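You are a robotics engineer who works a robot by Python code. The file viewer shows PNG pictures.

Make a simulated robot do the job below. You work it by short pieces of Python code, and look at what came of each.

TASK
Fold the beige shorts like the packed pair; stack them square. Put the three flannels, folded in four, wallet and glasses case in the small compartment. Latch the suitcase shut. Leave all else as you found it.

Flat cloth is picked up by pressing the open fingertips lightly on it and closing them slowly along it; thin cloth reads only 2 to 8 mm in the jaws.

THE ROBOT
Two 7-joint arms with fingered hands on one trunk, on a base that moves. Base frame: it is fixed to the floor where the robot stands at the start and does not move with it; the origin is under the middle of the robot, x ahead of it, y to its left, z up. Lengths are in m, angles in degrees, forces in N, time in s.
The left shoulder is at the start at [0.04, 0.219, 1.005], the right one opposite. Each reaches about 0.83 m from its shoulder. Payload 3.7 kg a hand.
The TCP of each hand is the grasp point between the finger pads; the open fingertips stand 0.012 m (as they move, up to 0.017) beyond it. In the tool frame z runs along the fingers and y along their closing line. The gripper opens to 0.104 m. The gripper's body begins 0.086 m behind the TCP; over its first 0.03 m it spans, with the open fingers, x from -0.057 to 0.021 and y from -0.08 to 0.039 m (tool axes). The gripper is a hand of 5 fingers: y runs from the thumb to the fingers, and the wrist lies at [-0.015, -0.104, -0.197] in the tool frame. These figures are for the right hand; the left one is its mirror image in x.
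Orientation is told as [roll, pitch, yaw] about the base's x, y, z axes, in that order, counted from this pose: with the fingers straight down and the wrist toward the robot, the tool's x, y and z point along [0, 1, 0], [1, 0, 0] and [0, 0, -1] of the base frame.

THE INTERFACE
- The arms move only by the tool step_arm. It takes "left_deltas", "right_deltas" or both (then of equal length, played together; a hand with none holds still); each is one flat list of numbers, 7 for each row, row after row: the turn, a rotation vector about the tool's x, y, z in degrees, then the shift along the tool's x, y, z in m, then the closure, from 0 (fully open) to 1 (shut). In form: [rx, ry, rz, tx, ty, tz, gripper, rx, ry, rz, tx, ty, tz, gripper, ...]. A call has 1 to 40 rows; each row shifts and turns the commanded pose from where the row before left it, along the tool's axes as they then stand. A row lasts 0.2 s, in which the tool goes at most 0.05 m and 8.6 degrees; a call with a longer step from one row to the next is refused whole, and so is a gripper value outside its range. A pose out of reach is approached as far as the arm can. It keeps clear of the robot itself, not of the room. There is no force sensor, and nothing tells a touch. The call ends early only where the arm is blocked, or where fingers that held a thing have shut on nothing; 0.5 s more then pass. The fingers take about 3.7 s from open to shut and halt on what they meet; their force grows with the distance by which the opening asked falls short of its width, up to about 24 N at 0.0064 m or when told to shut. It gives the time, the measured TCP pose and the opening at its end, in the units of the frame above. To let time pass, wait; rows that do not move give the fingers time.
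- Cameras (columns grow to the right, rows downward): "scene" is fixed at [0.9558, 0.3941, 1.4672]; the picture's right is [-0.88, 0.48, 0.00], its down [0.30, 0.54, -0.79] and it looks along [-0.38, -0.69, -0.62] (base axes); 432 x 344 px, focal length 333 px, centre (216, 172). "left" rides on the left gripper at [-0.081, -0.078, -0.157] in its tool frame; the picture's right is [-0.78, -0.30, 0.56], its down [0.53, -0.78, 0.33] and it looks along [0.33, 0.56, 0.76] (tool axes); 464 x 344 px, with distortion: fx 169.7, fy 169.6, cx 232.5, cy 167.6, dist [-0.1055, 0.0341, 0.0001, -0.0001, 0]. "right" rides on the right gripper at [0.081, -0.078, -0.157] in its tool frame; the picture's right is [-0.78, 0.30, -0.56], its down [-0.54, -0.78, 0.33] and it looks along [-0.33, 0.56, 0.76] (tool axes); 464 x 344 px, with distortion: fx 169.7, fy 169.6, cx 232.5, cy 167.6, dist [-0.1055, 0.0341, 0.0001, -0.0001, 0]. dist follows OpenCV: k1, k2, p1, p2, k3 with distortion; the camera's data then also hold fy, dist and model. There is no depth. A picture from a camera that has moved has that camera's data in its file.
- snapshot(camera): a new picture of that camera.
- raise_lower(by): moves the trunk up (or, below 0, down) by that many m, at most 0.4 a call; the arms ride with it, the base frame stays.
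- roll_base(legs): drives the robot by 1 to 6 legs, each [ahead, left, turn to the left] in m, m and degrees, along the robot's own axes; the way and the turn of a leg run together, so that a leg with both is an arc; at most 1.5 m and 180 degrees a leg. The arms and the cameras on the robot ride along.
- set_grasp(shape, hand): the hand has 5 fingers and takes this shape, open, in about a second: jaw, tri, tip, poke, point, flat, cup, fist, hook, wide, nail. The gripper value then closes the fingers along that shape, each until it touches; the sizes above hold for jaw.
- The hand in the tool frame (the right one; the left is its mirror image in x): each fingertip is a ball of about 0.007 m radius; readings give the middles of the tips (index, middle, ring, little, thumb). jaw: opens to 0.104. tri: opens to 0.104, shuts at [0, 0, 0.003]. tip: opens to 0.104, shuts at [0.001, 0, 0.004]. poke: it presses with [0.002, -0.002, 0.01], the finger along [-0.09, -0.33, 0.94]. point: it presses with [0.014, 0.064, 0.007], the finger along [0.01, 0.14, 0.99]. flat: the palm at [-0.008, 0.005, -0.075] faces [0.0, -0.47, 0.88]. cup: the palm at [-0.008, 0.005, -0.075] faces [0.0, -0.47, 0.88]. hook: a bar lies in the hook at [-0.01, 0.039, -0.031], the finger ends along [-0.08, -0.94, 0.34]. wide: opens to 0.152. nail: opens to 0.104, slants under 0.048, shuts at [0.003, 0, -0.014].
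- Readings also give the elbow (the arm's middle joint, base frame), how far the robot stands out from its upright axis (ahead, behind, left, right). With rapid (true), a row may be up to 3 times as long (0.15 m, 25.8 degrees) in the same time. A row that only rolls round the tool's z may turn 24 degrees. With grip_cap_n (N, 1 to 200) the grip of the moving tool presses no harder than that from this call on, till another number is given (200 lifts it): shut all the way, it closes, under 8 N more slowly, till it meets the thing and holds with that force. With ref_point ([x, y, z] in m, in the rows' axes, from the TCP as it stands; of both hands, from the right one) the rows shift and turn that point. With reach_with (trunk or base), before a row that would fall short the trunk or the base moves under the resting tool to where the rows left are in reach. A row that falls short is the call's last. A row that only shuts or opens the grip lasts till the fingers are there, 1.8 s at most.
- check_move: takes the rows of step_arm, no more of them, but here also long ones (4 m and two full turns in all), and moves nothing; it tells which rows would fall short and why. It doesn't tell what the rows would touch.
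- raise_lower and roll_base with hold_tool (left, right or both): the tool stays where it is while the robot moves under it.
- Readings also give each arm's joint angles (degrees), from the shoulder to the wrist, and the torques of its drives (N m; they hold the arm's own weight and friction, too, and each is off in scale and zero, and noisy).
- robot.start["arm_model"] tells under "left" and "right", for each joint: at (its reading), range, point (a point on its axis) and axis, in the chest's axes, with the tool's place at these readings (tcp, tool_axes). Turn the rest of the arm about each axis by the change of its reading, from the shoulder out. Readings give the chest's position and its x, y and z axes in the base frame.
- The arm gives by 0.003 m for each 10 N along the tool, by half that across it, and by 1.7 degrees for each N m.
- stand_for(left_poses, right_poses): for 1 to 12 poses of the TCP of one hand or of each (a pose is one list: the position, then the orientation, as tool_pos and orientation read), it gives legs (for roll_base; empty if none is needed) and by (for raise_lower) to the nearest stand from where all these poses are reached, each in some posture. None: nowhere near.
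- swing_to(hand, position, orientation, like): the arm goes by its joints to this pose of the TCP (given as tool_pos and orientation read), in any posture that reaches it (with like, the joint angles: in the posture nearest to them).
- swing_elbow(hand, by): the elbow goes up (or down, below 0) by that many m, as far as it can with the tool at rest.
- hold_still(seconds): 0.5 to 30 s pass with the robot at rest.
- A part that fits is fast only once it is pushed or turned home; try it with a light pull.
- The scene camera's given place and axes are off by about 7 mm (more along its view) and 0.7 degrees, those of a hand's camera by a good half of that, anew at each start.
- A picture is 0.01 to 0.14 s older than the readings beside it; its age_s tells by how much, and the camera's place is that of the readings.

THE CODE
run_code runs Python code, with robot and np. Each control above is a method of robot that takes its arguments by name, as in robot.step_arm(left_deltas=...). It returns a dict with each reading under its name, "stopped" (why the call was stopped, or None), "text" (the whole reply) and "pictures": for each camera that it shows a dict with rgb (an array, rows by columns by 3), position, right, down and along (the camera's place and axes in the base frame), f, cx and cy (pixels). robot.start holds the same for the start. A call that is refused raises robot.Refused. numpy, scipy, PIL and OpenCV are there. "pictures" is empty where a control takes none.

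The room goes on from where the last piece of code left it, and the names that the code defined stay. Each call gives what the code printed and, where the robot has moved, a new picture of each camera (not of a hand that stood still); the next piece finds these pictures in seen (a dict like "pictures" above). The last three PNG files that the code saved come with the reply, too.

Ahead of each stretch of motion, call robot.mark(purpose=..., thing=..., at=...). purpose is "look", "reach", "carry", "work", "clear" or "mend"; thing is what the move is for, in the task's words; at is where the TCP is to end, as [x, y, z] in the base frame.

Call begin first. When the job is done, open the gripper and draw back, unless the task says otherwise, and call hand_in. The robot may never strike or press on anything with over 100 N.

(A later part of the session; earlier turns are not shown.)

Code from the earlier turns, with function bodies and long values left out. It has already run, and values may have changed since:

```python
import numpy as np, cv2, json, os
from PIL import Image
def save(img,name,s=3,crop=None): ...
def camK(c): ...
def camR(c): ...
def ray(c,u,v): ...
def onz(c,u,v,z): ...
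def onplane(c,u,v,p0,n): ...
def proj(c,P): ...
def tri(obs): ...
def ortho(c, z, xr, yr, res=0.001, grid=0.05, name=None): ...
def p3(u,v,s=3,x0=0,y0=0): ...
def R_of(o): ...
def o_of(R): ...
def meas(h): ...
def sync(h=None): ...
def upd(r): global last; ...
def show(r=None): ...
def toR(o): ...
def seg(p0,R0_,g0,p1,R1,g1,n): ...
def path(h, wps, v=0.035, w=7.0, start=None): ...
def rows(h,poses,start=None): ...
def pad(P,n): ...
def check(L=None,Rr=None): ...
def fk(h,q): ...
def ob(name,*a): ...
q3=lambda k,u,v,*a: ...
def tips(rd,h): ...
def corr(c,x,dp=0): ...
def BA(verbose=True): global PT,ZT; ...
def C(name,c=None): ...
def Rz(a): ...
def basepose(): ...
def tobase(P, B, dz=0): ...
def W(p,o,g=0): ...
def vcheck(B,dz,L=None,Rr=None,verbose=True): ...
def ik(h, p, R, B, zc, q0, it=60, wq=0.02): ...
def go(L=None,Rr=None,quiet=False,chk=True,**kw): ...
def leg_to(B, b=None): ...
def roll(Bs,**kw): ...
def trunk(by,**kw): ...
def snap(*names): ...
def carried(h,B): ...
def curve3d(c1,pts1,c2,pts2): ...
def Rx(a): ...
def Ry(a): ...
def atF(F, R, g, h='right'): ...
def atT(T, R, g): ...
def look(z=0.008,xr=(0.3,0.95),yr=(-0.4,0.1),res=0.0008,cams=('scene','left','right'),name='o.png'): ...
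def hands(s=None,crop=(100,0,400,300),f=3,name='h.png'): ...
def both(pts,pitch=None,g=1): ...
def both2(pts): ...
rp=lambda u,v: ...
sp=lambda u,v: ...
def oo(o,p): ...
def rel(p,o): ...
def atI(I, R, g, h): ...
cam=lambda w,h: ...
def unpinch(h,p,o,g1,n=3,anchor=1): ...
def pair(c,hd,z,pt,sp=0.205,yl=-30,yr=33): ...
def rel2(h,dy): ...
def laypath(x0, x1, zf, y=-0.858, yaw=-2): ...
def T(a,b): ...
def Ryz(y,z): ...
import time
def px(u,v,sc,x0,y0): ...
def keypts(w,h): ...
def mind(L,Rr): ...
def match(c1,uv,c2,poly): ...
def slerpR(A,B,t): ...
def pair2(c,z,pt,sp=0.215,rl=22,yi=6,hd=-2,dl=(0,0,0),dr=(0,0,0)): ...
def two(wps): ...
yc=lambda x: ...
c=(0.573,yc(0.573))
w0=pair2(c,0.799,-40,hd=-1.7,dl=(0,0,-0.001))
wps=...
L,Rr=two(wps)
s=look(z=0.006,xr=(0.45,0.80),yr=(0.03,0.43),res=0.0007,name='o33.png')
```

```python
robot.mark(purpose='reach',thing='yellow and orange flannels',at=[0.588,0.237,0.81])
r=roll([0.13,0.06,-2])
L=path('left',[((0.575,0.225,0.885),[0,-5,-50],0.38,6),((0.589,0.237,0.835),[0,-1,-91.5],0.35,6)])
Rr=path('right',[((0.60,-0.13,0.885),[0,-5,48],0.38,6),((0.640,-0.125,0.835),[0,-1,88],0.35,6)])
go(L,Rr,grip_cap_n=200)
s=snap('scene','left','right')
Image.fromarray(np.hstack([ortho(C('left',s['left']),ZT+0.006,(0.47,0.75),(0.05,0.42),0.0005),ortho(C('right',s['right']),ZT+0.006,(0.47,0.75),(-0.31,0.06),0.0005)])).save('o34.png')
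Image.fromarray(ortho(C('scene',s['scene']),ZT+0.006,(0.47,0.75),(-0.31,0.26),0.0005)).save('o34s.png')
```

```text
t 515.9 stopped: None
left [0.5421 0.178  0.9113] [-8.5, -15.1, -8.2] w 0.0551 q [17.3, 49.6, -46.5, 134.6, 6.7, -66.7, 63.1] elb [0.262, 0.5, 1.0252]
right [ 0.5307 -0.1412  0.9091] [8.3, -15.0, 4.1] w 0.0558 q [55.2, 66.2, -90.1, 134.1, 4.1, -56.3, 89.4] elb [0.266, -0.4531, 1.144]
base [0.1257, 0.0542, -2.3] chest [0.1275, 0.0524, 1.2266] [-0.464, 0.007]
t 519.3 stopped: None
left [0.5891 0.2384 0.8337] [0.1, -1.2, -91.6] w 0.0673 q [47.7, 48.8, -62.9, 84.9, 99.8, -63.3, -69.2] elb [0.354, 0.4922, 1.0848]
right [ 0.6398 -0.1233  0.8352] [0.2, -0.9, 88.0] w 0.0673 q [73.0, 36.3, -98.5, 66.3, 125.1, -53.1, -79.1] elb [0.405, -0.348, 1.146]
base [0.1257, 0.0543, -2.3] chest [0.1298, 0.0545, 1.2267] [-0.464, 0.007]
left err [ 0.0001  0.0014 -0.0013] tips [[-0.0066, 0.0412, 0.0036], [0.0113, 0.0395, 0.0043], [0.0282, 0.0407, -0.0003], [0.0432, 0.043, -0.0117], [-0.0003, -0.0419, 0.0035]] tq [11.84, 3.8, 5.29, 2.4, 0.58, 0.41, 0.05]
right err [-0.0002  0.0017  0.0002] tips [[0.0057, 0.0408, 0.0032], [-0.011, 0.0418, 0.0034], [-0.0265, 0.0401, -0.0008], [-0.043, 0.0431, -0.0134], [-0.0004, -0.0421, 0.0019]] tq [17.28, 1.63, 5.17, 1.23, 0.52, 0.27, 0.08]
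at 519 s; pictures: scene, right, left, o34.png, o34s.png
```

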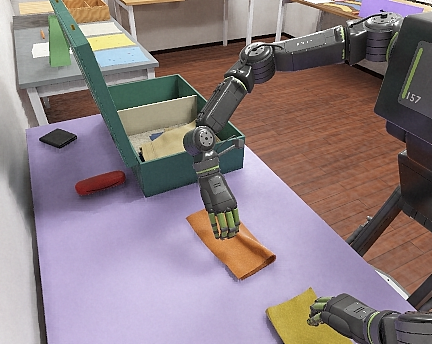

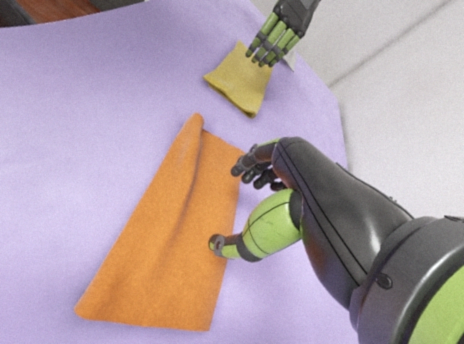

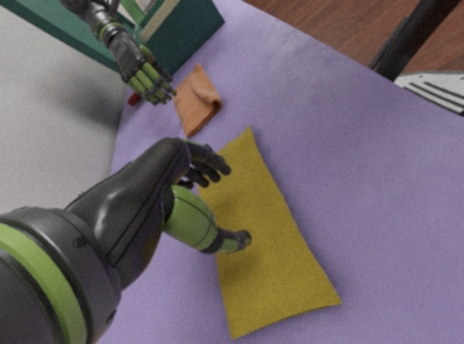

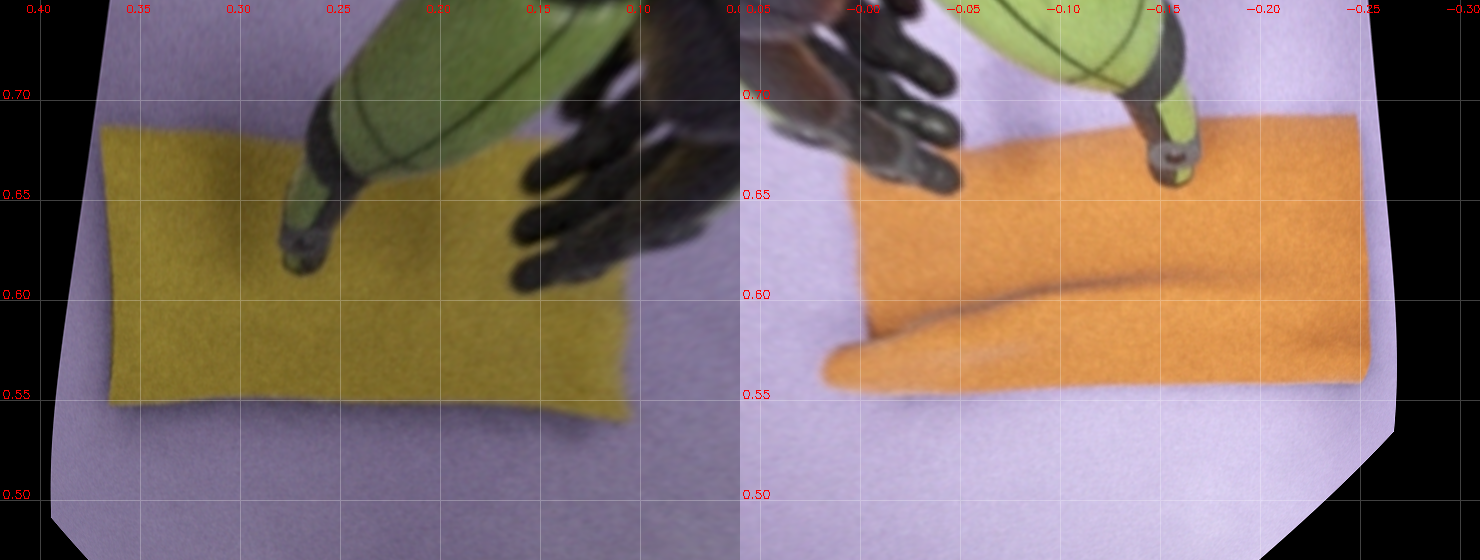

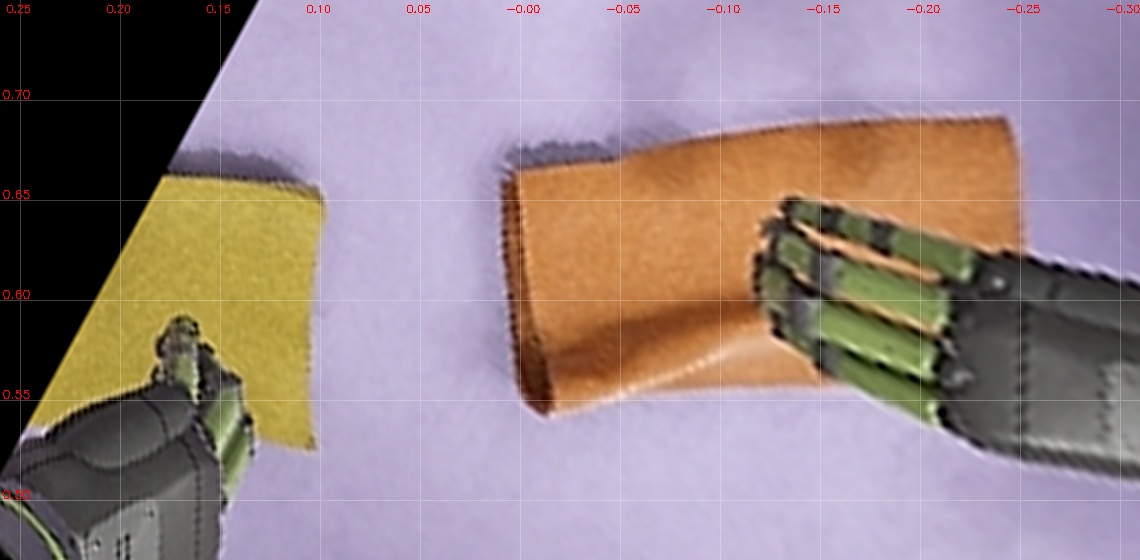

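```python
pl=(0.592,0.239,0.7775); ol=[0,0,-90]; pr=(0.640,-0.120,0.776); orr=[0,0,93]
def pinchpath(h,p,o,g0):
    return path(h,[((p[0],p[1],p[2]+0.015),o,g0,2),(p,o,g0,2),(p,o,g0,1),(p,o,g0+(1-g0)*0.3,1),(p,o,g0+(1-g0)*0.6,1),(p,o,g0+(1-g0)*0.85,1),(p,o,1.0,1),(p,o,1.0,1)])
robot.mark(purpose='work',thing='yellow and orange flannels',at=list(pl))
go(pinchpath('left',pl,ol,0.35),pinchpath('right',pr,orr,0.38))
s=snap('scene','left','right'); hands(s,crop=(100,80,400,344),f=3,name='h35.png')
Image.fromarray(np.hstack([ortho(C('left',s['left']),ZT+0.006,(0.47,0.75),(0.05,0.42),0.0005),ortho(C('right',s['right']),ZT+0.006,(0.47,0.75),(-0.31,0.06),0.0005)])).save('o35.png')
```

```text
t 522.9 stopped: None
left [0.5926 0.2383 0.7806] [0.3, -0.5, -90.0] w 0.0172 q [44.9, 44.8, -65.1, 77.0, 99.0, -58.7, -74.1] elb [0.357, 0.475, 1.065]
right [ 0.6407 -0.1169  0.7798] [-0.1, -0.4, 93.0] w 0.0142 q [66.1, 29.0, -95.7, 53.2, 125.3, -56.4, -90.5] elb [0.4131, -0.3129, 1.109]
base [0.1257, 0.0543, -2.3] chest [0.128, 0.0545, 1.227] [-0.464, 0.007]
left err [ 0.0006 -0.0007  0.0031] tips [[-0.0044, 0.017, 0.004], [0.011, 0.0147, 0.0032], [0.0273, 0.013, 0.0007], [0.0424, 0.0138, -0.0118], [-0.0019, -0.0044, -0.0012]] tq [9.39, 5.8, 3.1, 0.79, -0.6, -0.04, -0.02]
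right err [0.0007 0.0031 0.0038] tips [[0.0062, 0.0141, 0.004], [-0.0112, 0.0141, 0.0031], [-0.0271, 0.0111, -0.0004], [-0.0422, 0.0121, -0.0116], [0.0019, -0.0069, 0.0002]] tq [14.0, 2.68, 2.32, -0.42, -0.46, 0.01, -0.02]
at 523 s; pictures: scene, right, left, h35.png, o35.png
```

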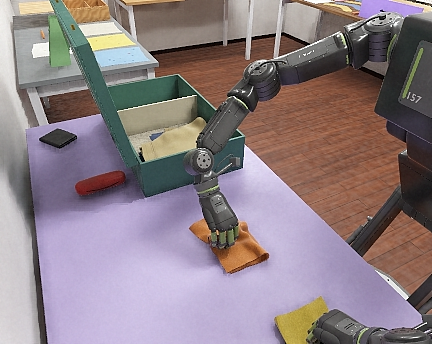

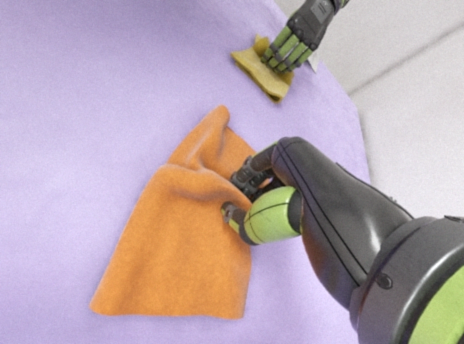

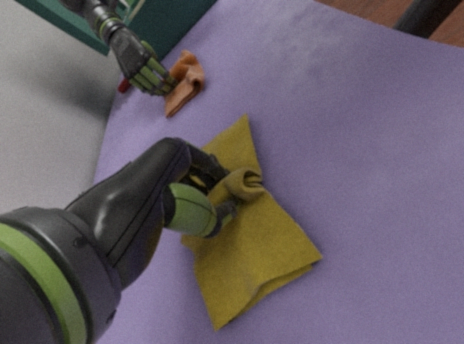

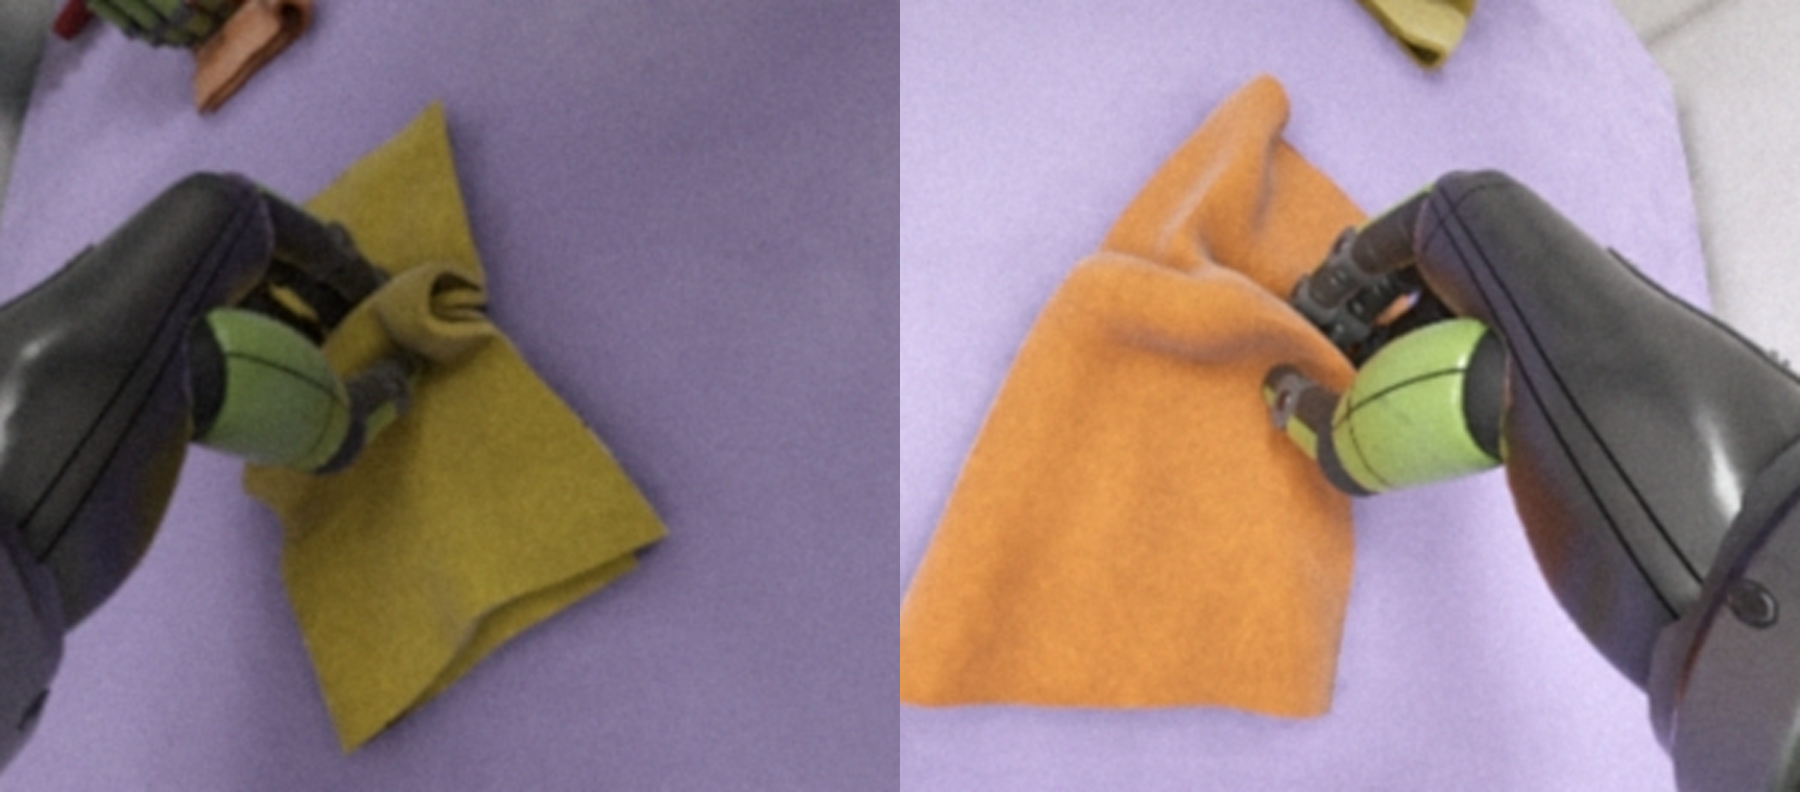

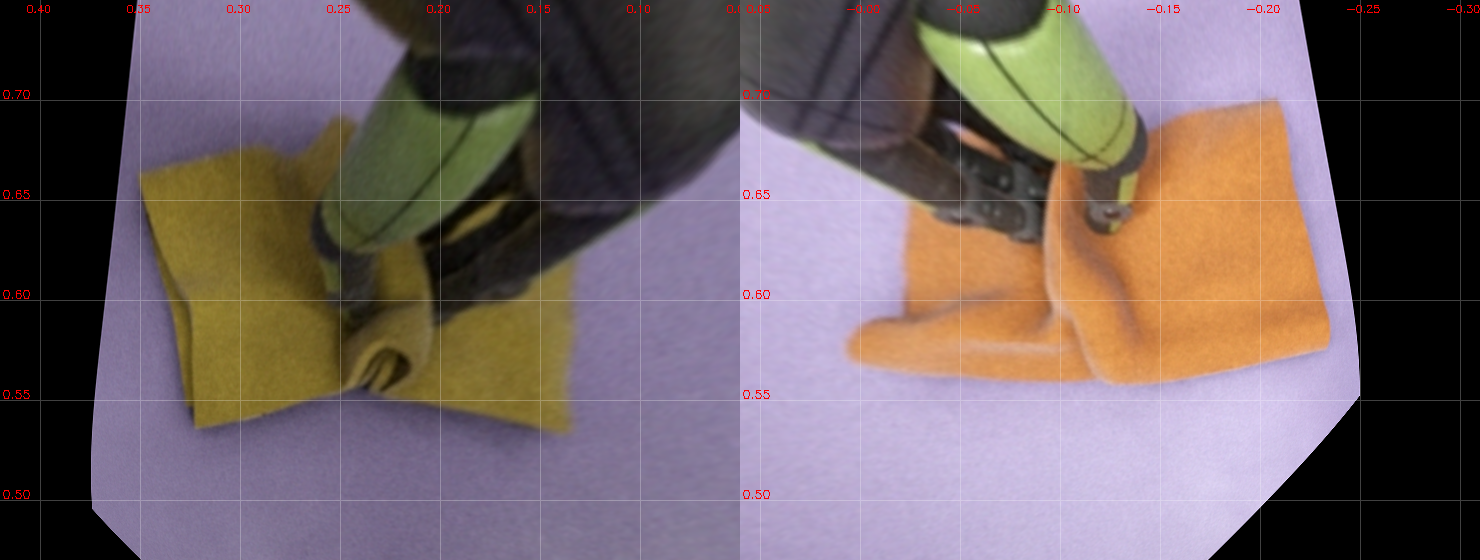

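```python
L=path('left',[((0.592,0.238,0.805),ol,1,2),((0.592,0.238,0.88),ol,1,4),((0.595,0.236,0.94),[0,0,-82],1,3),((0.61,0.235,1.06),[0,-3,-20],1,10)])
Rr=path('right',[((0.640,-0.117,0.805),orr,1,2),((0.640,-0.117,0.88),orr,1,4),((0.635,-0.115,0.94),[0,0,85],1,3),((0.60,-0.11,1.06),[0,-3,20],1,10)])
robot.mark(purpose='carry',thing='yellow and orange flannels',at=[0.61,0.235,1.06])
go(L,Rr)
time.sleep(1)
s=snap('scene','left','right'); hands(s,crop=(0,0,464,344),f=2,name='h36.png'); save(s['scene']['rgb'],'s36.png',4,(200,100,432,344))
```

```text
t 527.5 stopped: None
left [0.6092 0.237  1.0595] [-0.2, -3.2, -19.7] w 0.0046 q [68.4, 59.4, -58.8, 122.3, 60.7, -75.6, 41.8] elb [0.3529, 0.5291, 1.1721]
right [ 0.6003 -0.1086  1.0605] [0.0, -3.2, 20.2] w 0.001 q [114.8, 50.9, -114.5, 120.5, 67.0, -51.6, 57.7] elb [0.3451, -0.4091, 1.309]
base [0.1257, 0.0543, -2.3] chest [0.129, 0.0542, 1.2262] [-0.464, 0.007]
left err [-0.0008  0.002  -0.0005] tips [[-0.0088, 0.011, 0.0037], [0.0123, 0.0129, 0.0045], [0.0276, 0.0074, 0.0006], [0.0417, 0.0061, -0.0116], [0.0025, -0.0065, 0.0013]] tq [11.51, 2.24, 6.02, 0.64, -0.62, 0.63, 0.08]
right err [0.0003 0.0014 0.0005] tips [[0.0113, 0.0064, 0.0033], [-0.0105, 0.0117, 0.0045], [-0.028, 0.0048, 0.0011], [-0.0434, 0.0028, -0.0122], [-0.0038, -0.0079, 0.0018]] tq [13.34, -2.7, 5.91, -1.33, -0.57, 0.44, 0.01]
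at 529 s; pictures: scene, right, left, h36.png, s36.png
```

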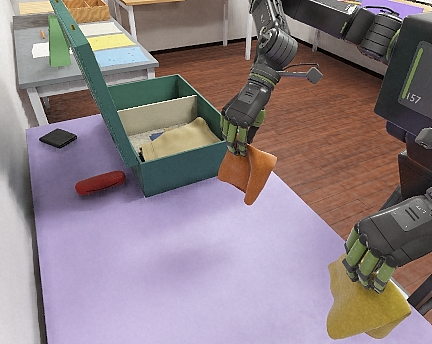

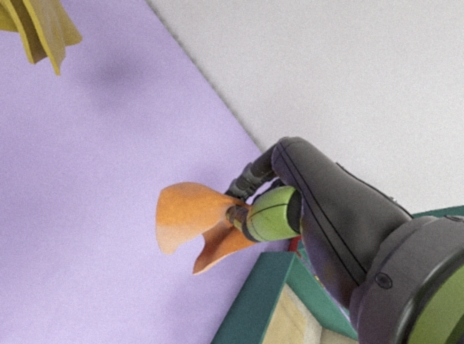

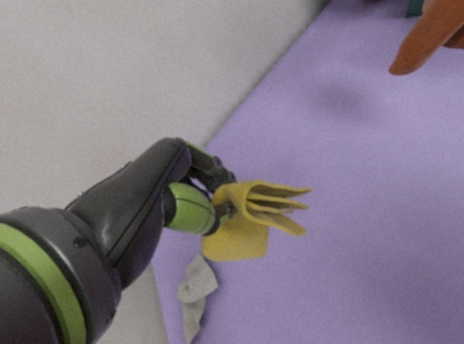

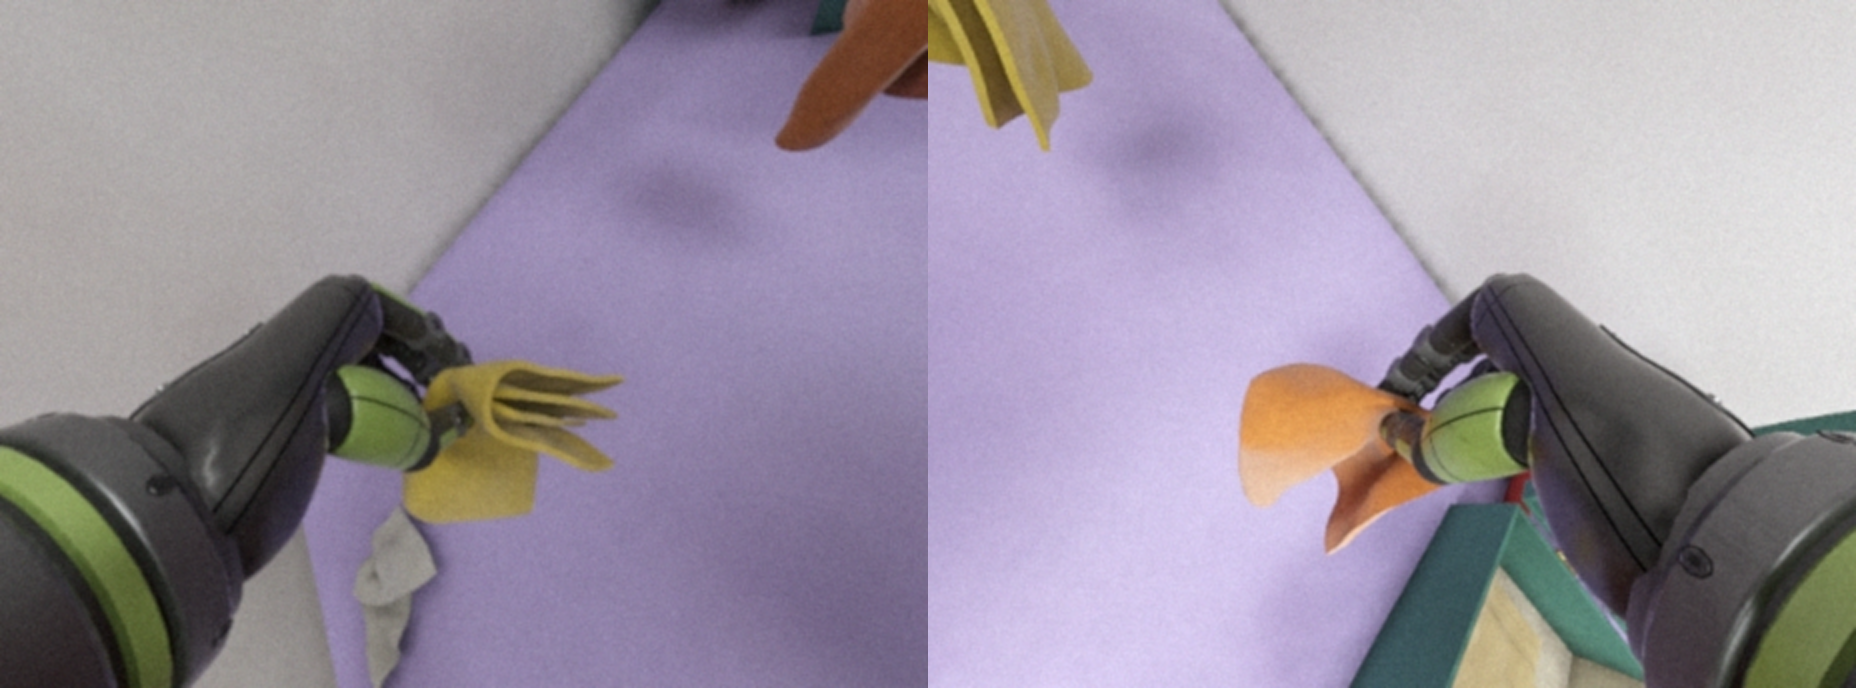

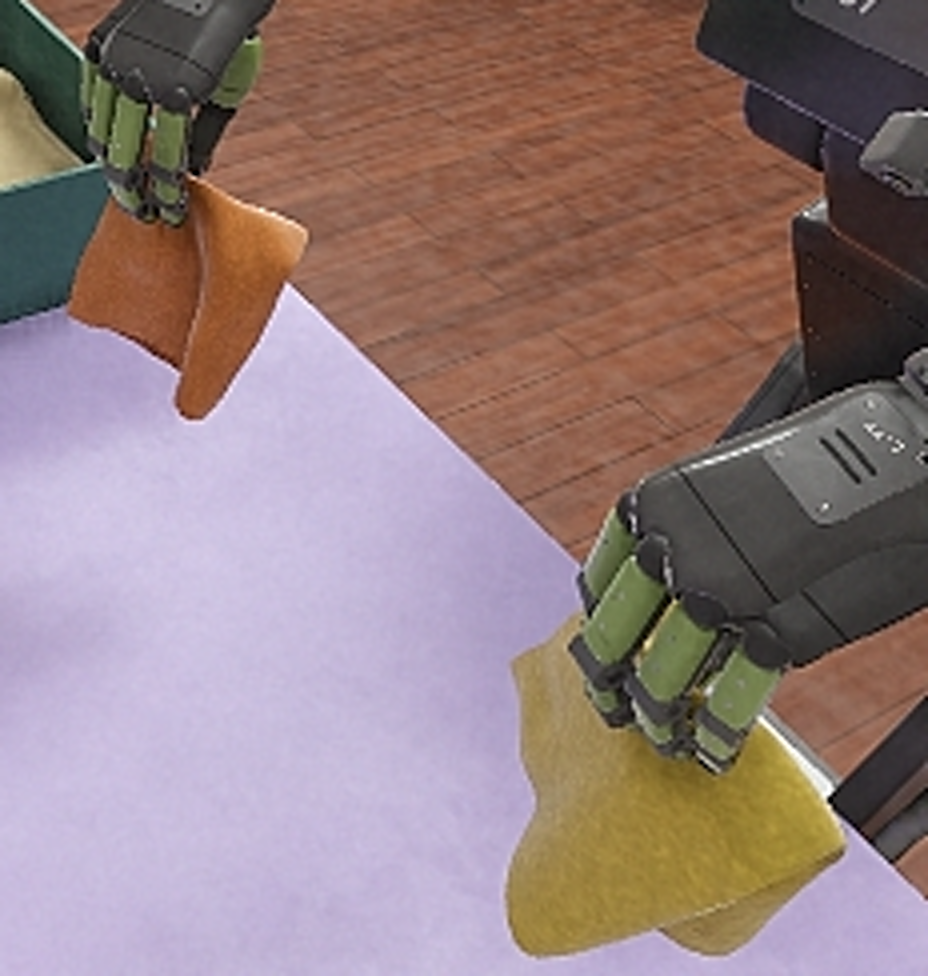

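```python
robot.mark(purpose='carry',thing='yellow flannel',at=[0.68,-0.885,0.80])
r=roll([0.075,-0.80,-2])
lp=laypath(0.515,0.685,0.772,y=-0.876)
L=path('left',[((0.535,-0.77,1.06),[0,0,-11],1,4),((0.515,-0.86,1.04),[0,0,-4],1,3),((0.515,-0.874,0.985),[0,0,-2],1,2),(lp[0][0],lp[0][1],1,3)])
Rr=path('right',[((0.54,-1.075,1.09),[0,-8,14],1,5)])
print(mind(L,Rr))
go(L,Rr)
s=snap('scene','left','right'); hands(s,crop=(0,0,464,344),f=2,name='h37.png')
```

```text
t 534.1 stopped: None
left [ 0.5563 -0.6025  1.0599] [0.0, -3.1, -20.3] w 0.0043 q [68.4, 59.4, -58.8, 122.1, 60.8, -75.5, 41.4] elb [0.302, -0.3069, 1.172]
right [ 0.5436 -0.9477  1.0601] [0.0, -3.1, 19.8] w 0.0 q [114.8, 50.8, -114.5, 120.4, 67.2, -51.7, 57.6] elb [0.2869, -1.2439, 1.309]
base [0.0717, -0.7849, -2.8] chest [0.0737, -0.7818, 1.2261] [-0.464, 0.008]
[(0.23, 0.329), (0.207, 0.313), (0.185, 0.297), (0.163, 0.281), (0.155, 0.278), (0.123, 0.249), (0.093, 0.222), (0.101, 0.223), (0.115, 0.228), (0.137, 0.241), (0.16, 0.256), (0.167, 0.272)]
t 537.9 stopped: None
left [ 0.5143 -0.8733  0.9072] [-0.1, -0.2, -2.3] w 0.004 q [70.0, 6.8, -92.0, 99.6, 32.4, -91.4, 93.7] elb [0.42, -0.5593, 1.1169]
right [ 0.5391 -1.0738  1.0908] [0.1, -8.0, 14.2] w 0.0 q [120.7, 73.0, -115.5, 120.5, 73.4, -50.7, 38.1] elb [0.185, -1.3019, 1.275]
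base [0.0717, -0.7844, -2.8] chest [0.0736, -0.7813, 1.2256] [-0.464, 0.008]
left err [-0.0007  0.0015  0.0002] tips [[-0.0093, 0.0099, 0.0041], [0.0123, 0.0129, 0.0045], [0.0277, 0.0059, 0.0001], [0.0417, 0.0061, -0.0116], [0.0044, -0.0073, 0.001]] tq [14.25, -1.36, 5.9, 2.28, -0.88, -0.11, 0.19]
right err [-0.0009  0.0012  0.0008] tips [[0.0032, 0.0076, 0.004], [-0.0117, 0.011, 0.0059], [-0.0265, 0.0012, 0.0006], [-0.0429, 0.0018, -0.0117], [-0.0068, -0.0084, 0.0016]] tq [10.5, -4.96, 6.24, -0.52, -0.49, 0.76, 0.07]
at 539 s; pictures: scene, right, left, h37.png
```

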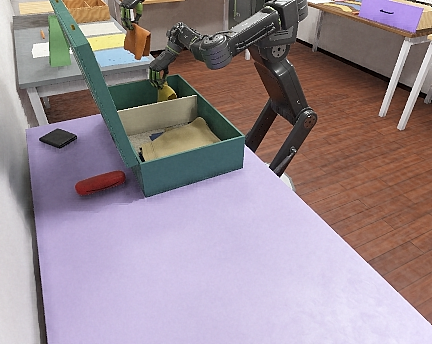

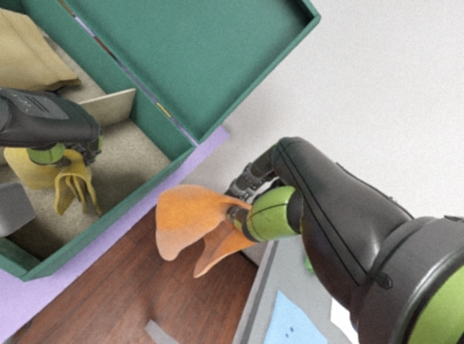

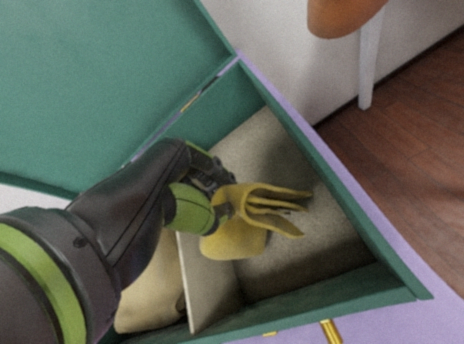

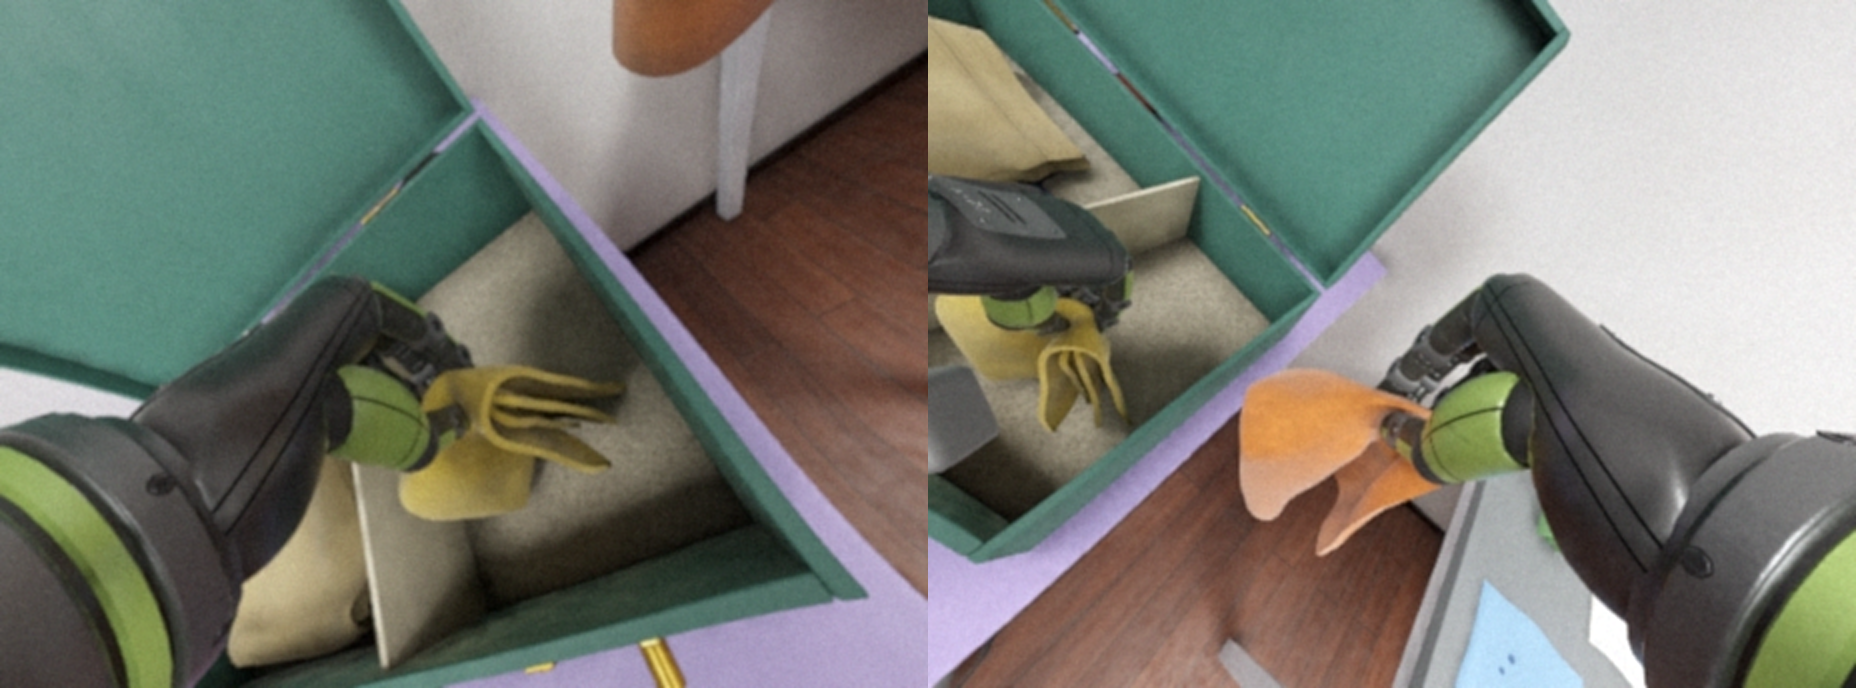

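```python
cl,cr=C('left',s['left']),C('right',s['right'])
for a,b in [((625,388),(1130,425)),((617,420),(1095,425)),((610,466),(1050,430)),((530,510),(1000,378))]:
    print(tri([(cl,a[0]/2,a[1]/2),(cr,(b[0]-928)/2,b[1]/2)]))
print('wall',onz(cl,535/2,212/2,0.772),onz(cl,755/2,525/2,0.772),onz(cl,490/2,610/2,0.772))
```

```text
(array([ 0.5036, -0.9438,  0.7945]), [0.0014, 0.0014])
(array([ 0.4786, -0.9303,  0.8339]), [0.0012, 0.0012])
(array([ 0.4542, -0.9168,  0.8569]), [0.0006, 0.0006])
(array([ 0.4854, -0.7189,  0.5282]), [0.0038, 0.0038])
wall [ 0.7272 -0.9744  0.772 ] [ 0.3936 -0.9628  0.772 ] [ 0.4026 -0.7565  0.772 ]
at 539 s; pictures: none, as the robot has not moved
```

```python
lp=laypath(0.515,0.688,0.772,y=-0.868)
L=path('left',[(lp[i][0],oo(lp[i][1],[0,1,1,0,-2,-4][i]),1,n) for i,n in zip(range(1,6),(1,2,2,2,1))])
go(L)
s=snap('scene','left','right'); hands(s,crop=(0,0,464,344),f=2,name='h38.png')
def cview(s,z=0.783,name='o.png',cams=('left','right'),xr=(0.38,0.76)):
    Image.fromarray(np.hstack([ortho(C(k,s[k]),z,xr,(-0.99,-0.74),0.0004) for k in cams])).save(name)
cview(s,name='o38.png')
```

```text
t 541.0 stopped: None
left [ 0.688  -0.8716  0.8013] [0.1, -3.9, -2.0] w 0.004 q [64.2, -6.6, -93.0, 43.2, 29.9, -53.1, 74.6] elb [0.399, -0.6321, 1.0901]
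right [ 0.5392 -1.0735  1.0907] [0.1, -8.0, 14.2] w 0.0 q [120.5, 72.9, -115.6, 120.5, 73.3, -50.6, 38.3] elb [0.185, -1.3021, 1.276]
base [0.0716, -0.7844, -2.8] chest [0.0729, -0.7815, 1.226] [-0.464, 0.008]
left err [0.     0.0012 0.0013] tips [[-0.0093, 0.0099, 0.0041], [0.0123, 0.0129, 0.0045], [0.0277, 0.0059, 0.0001], [0.0417, 0.0061, -0.0116], [0.0044, -0.0073, 0.001]] tq [15.69, -2.22, 3.27, 0.57, -0.92, 0.44, 0.08]
at 541 s; pictures: scene, left, h38.png, o38.png
```

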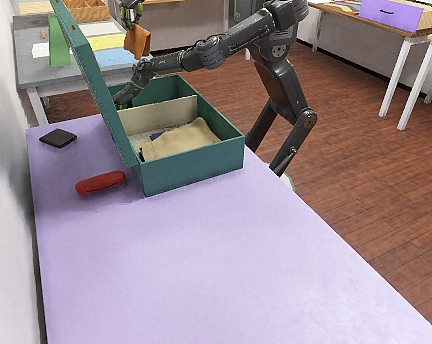

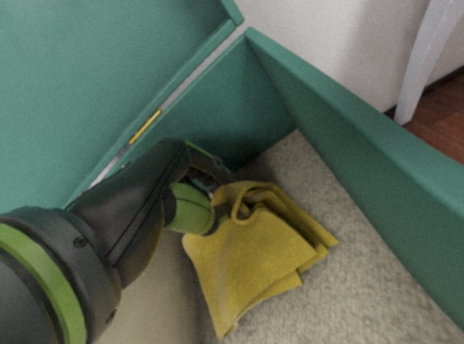

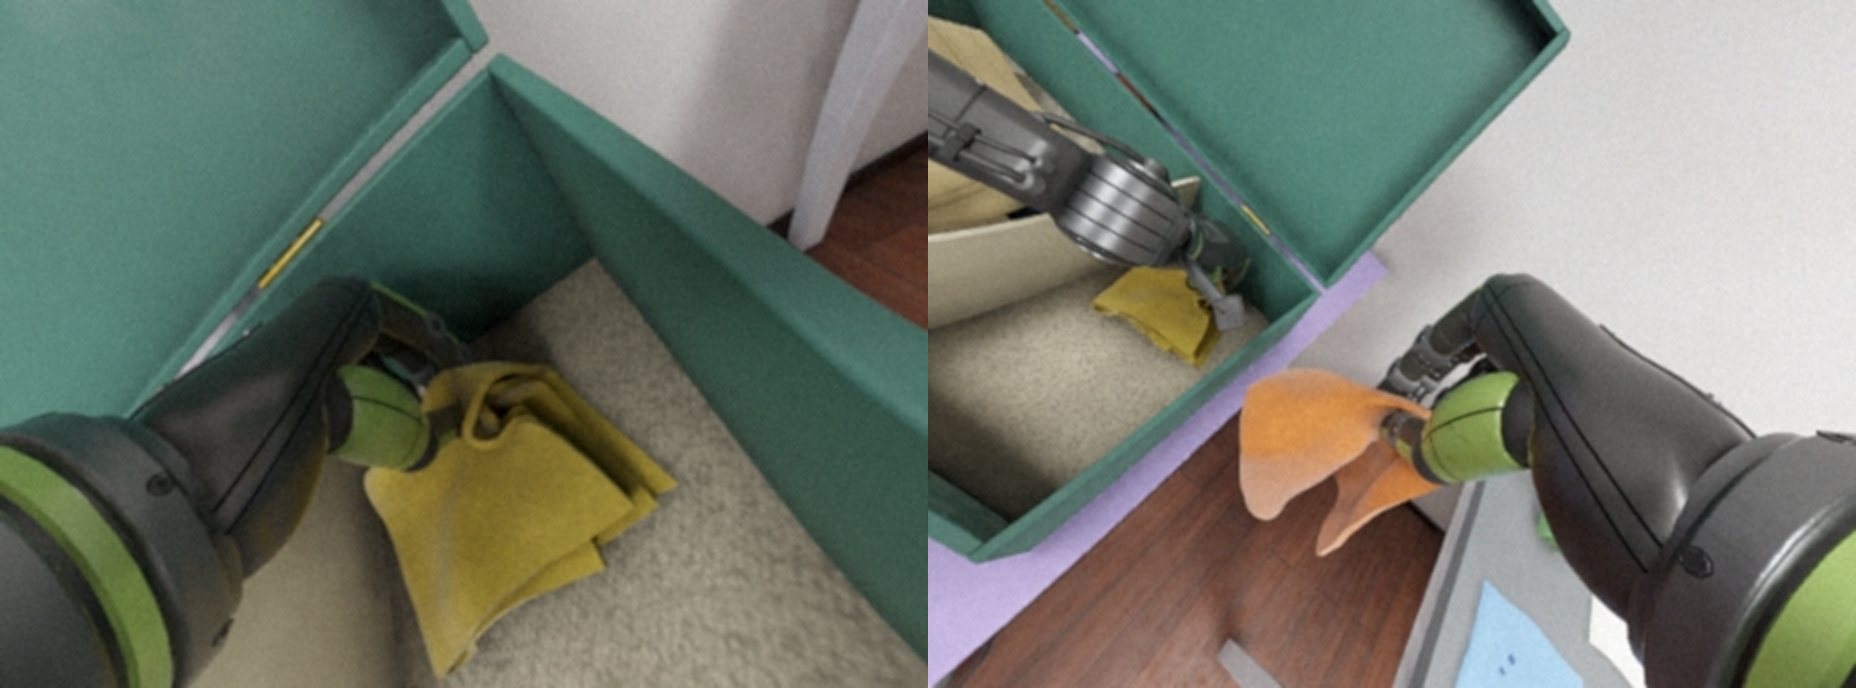

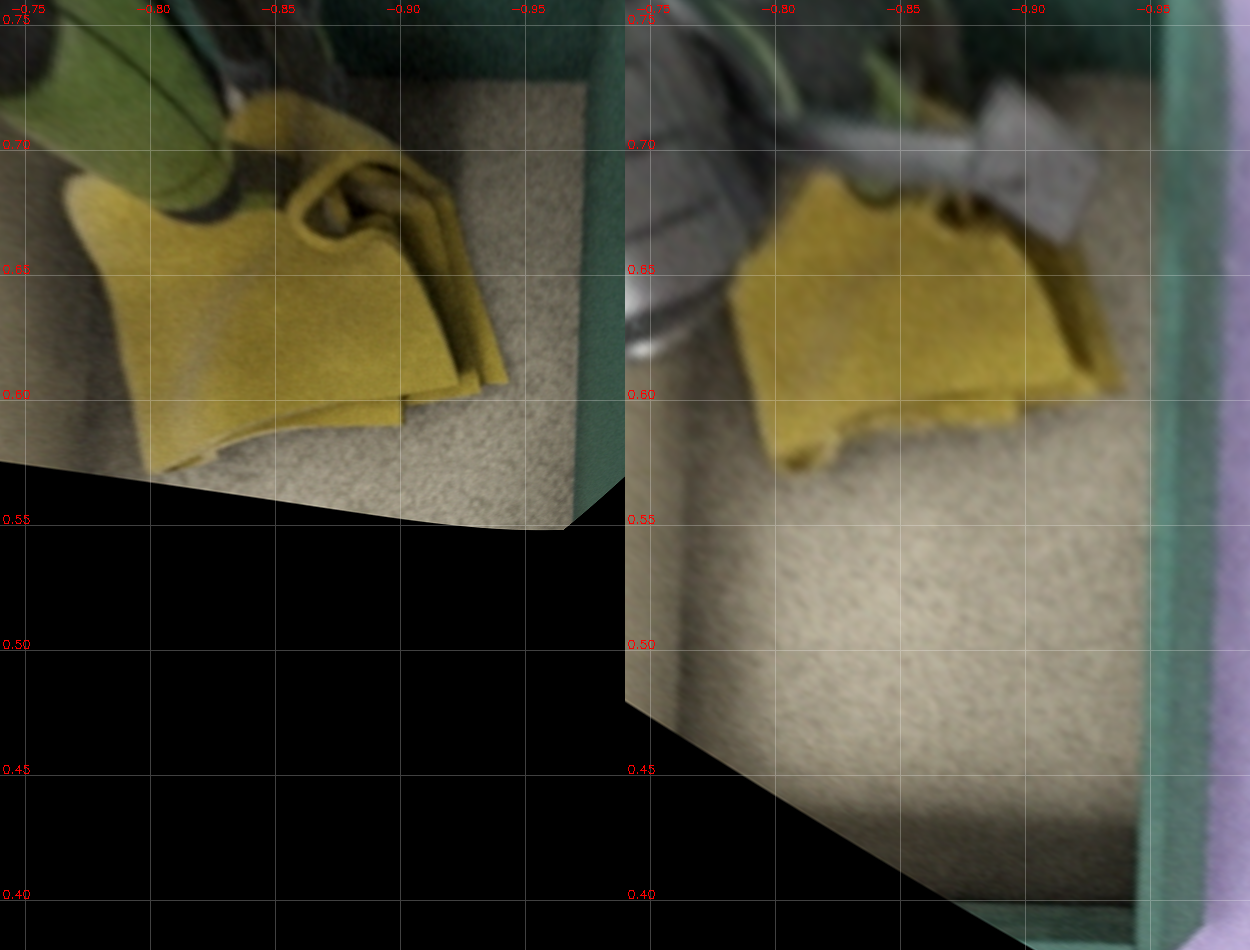

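```python
robot.mark(purpose='clear',thing='yellow flannel',at=[0.60,-0.85,0.93])
L=path('left',[((0.686,-0.872,0.803),[0,-4,-2],0.64,2),(None,None,0.62,1),((0.686,-0.872,0.85),[0,-4,-2],0.6,3),((0.62,-0.855,0.93),[0,-1,-3],0.5,3)])
go(L)
s=snap('scene','left','right'); save(s['left']['rgb'],'l39.png',5,(160,130,400,324))
cview(s,name='o39.png')
```

```text
t 543.8 stopped: None
left [ 0.6199 -0.8529  0.9307] [0.0, -1.5, -2.9] w 0.0505 q [75.5, 8.6, -89.2, 83.6, 37.8, -78.4, 80.1] elb [0.4292, -0.5488, 1.1469]
right [ 0.5393 -1.0738  1.0909] [0.1, -8.1, 14.2] w 0.0 q [120.7, 73.0, -115.5, 120.5, 73.5, -50.7, 38.0] elb [0.1838, -1.3018, 1.2749]
base [0.0717, -0.7844, -2.8] chest [0.0734, -0.7812, 1.2252] [-0.464, 0.008]
left err [-0.0001  0.0021  0.0007] tips [[-0.0056, 0.0325, 0.0038], [0.0115, 0.0328, 0.0039], [0.0265, 0.0328, 0.0001], [0.0416, 0.0356, -0.0124], [0.0004, -0.0342, 0.0029]] tq [15.99, -1.49, 5.82, 1.59, -0.79, 0.1, 0.06]
at 544 s; pictures: scene, left, l39.png, o39.png
```

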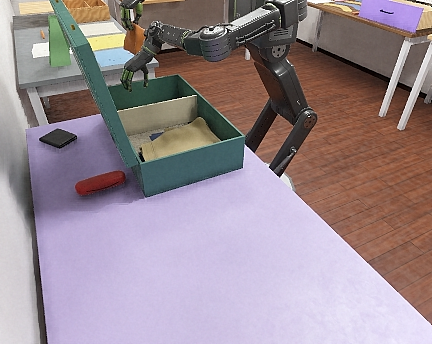

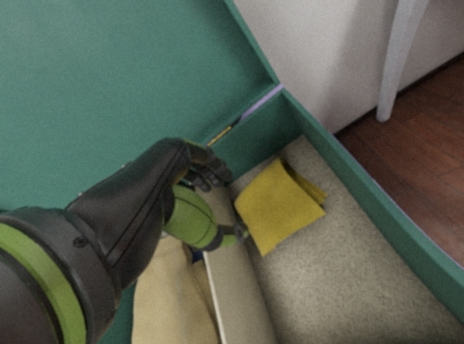

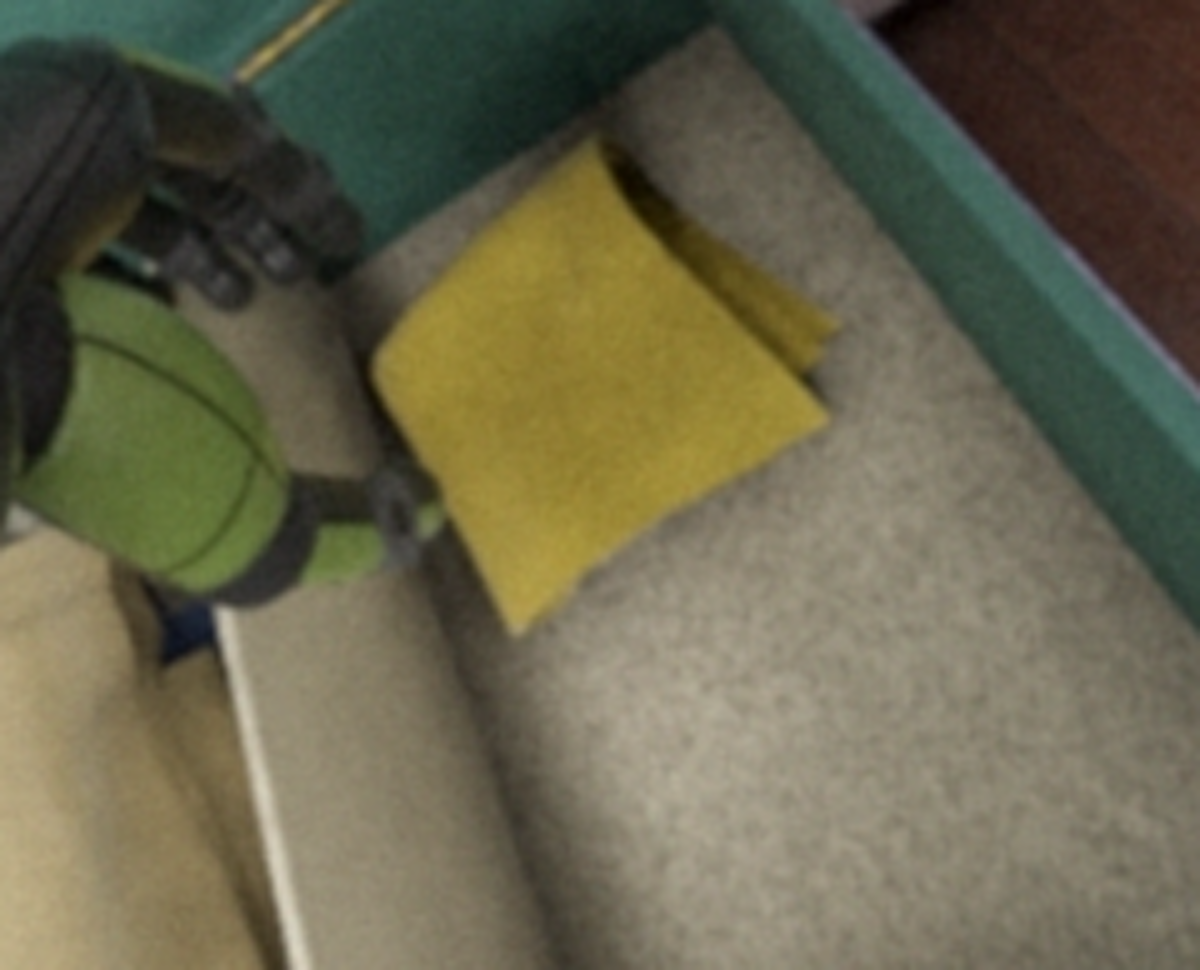

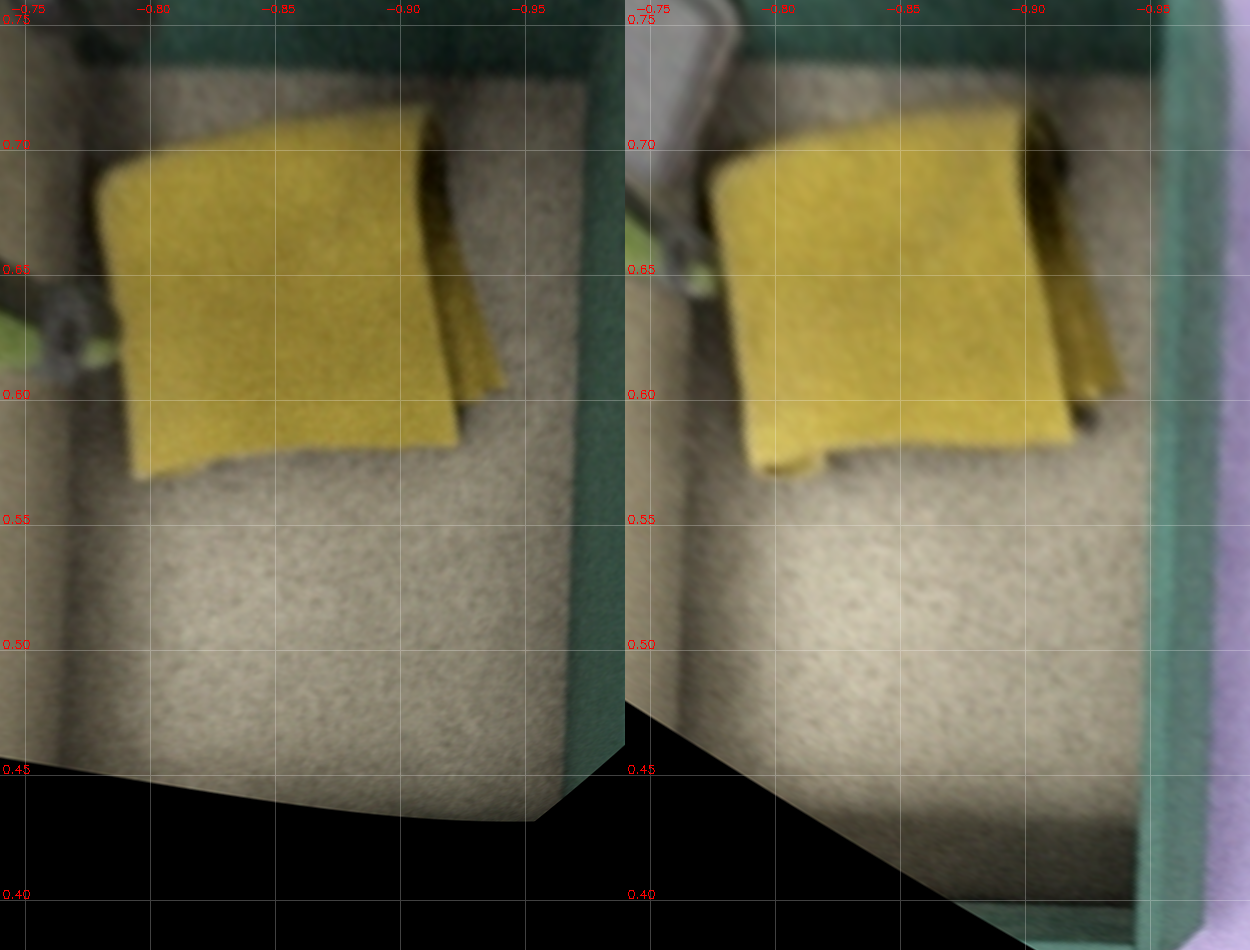

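```python
robot.mark(purpose='carry',thing='orange flannel',at=[0.465,-0.868,0.80])
L=path('left',[((0.60,-0.80,0.99),[0,-3,-12],0.5,3),((0.56,-0.60,1.00),[-15,-5,-25],0.5,6)])
Rr=path('right',[(None,None,1,3),((0.575,-0.92,1.06),[0,-12,4],1,5),((0.595,-0.876,1.02),[0,-15,-2],1,2),((0.60,-0.873,0.935),[0,-18,-2],1,3)])
print(mind(L,Rr))
go(L,Rr)
time.sleep(1)
s=snap('scene','left','right'); hands(s,crop=(0,0,464,344),f=2,name='h40.png'); save(s['scene']['rgb'],'s40.png',7,(100,40,220,140)); save(s['right']['rgb'],'r40.png',6,(120,140,300,320))
```

```text
[(0.168, 0.286), (0.193, 0.291), (0.198, 0.299), (0.196, 0.296), (0.196, 0.294), (0.198, 0.293), (0.203, 0.293), (0.21, 0.293), (0.224, 0.302), (0.198, 0.279), (0.201, 0.278), (0.209, 0.279), (0.213, 0.283)]
t 547.9 stopped: None
left [ 0.5597 -0.5985  1.0003] [-15.0, -5.1, -24.9] w 0.0508 q [73.4, 68.0, -79.9, 114.4, 75.1, -43.7, 31.5] elb [0.2671, -0.2822, 1.1941]
right [ 0.6001 -0.8714  0.9352] [-0.4, -18.1, -1.8] w 0.0 q [90.4, 26.4, -117.6, 110.2, 20.7, -72.1, 109.0] elb [0.3859, -1.1391, 1.2218]
base [0.0717, -0.7844, -2.8] chest [0.074, -0.7777, 1.2288] [-0.464, 0.008]
left err [-0.0003  0.0015  0.0003] tips [[-0.0056, 0.0325, 0.0038], [0.0115, 0.0328, 0.0039], [0.0265, 0.0328, 0.0001], [0.0416, 0.0356, -0.0124], [0.0004, -0.0342, 0.0029]] tq [10.15, 2.15, 6.12, 0.94, -0.19, 0.92, 0.12]
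right err [0.0001 0.0016 0.0002] tips [[0.0038, 0.0069, 0.004], [-0.0116, 0.0105, 0.0058], [-0.0286, 0.0027, 0.0011], [-0.0429, 0.0018, -0.0117], [-0.0076, -0.0074, 0.0019]] tq [15.12, 0.41, 5.33, 0.61, -1.06, -0.33, 0.08]
at 549 s; pictures: scene, right, left, h40.png, s40.png, r40.png
```

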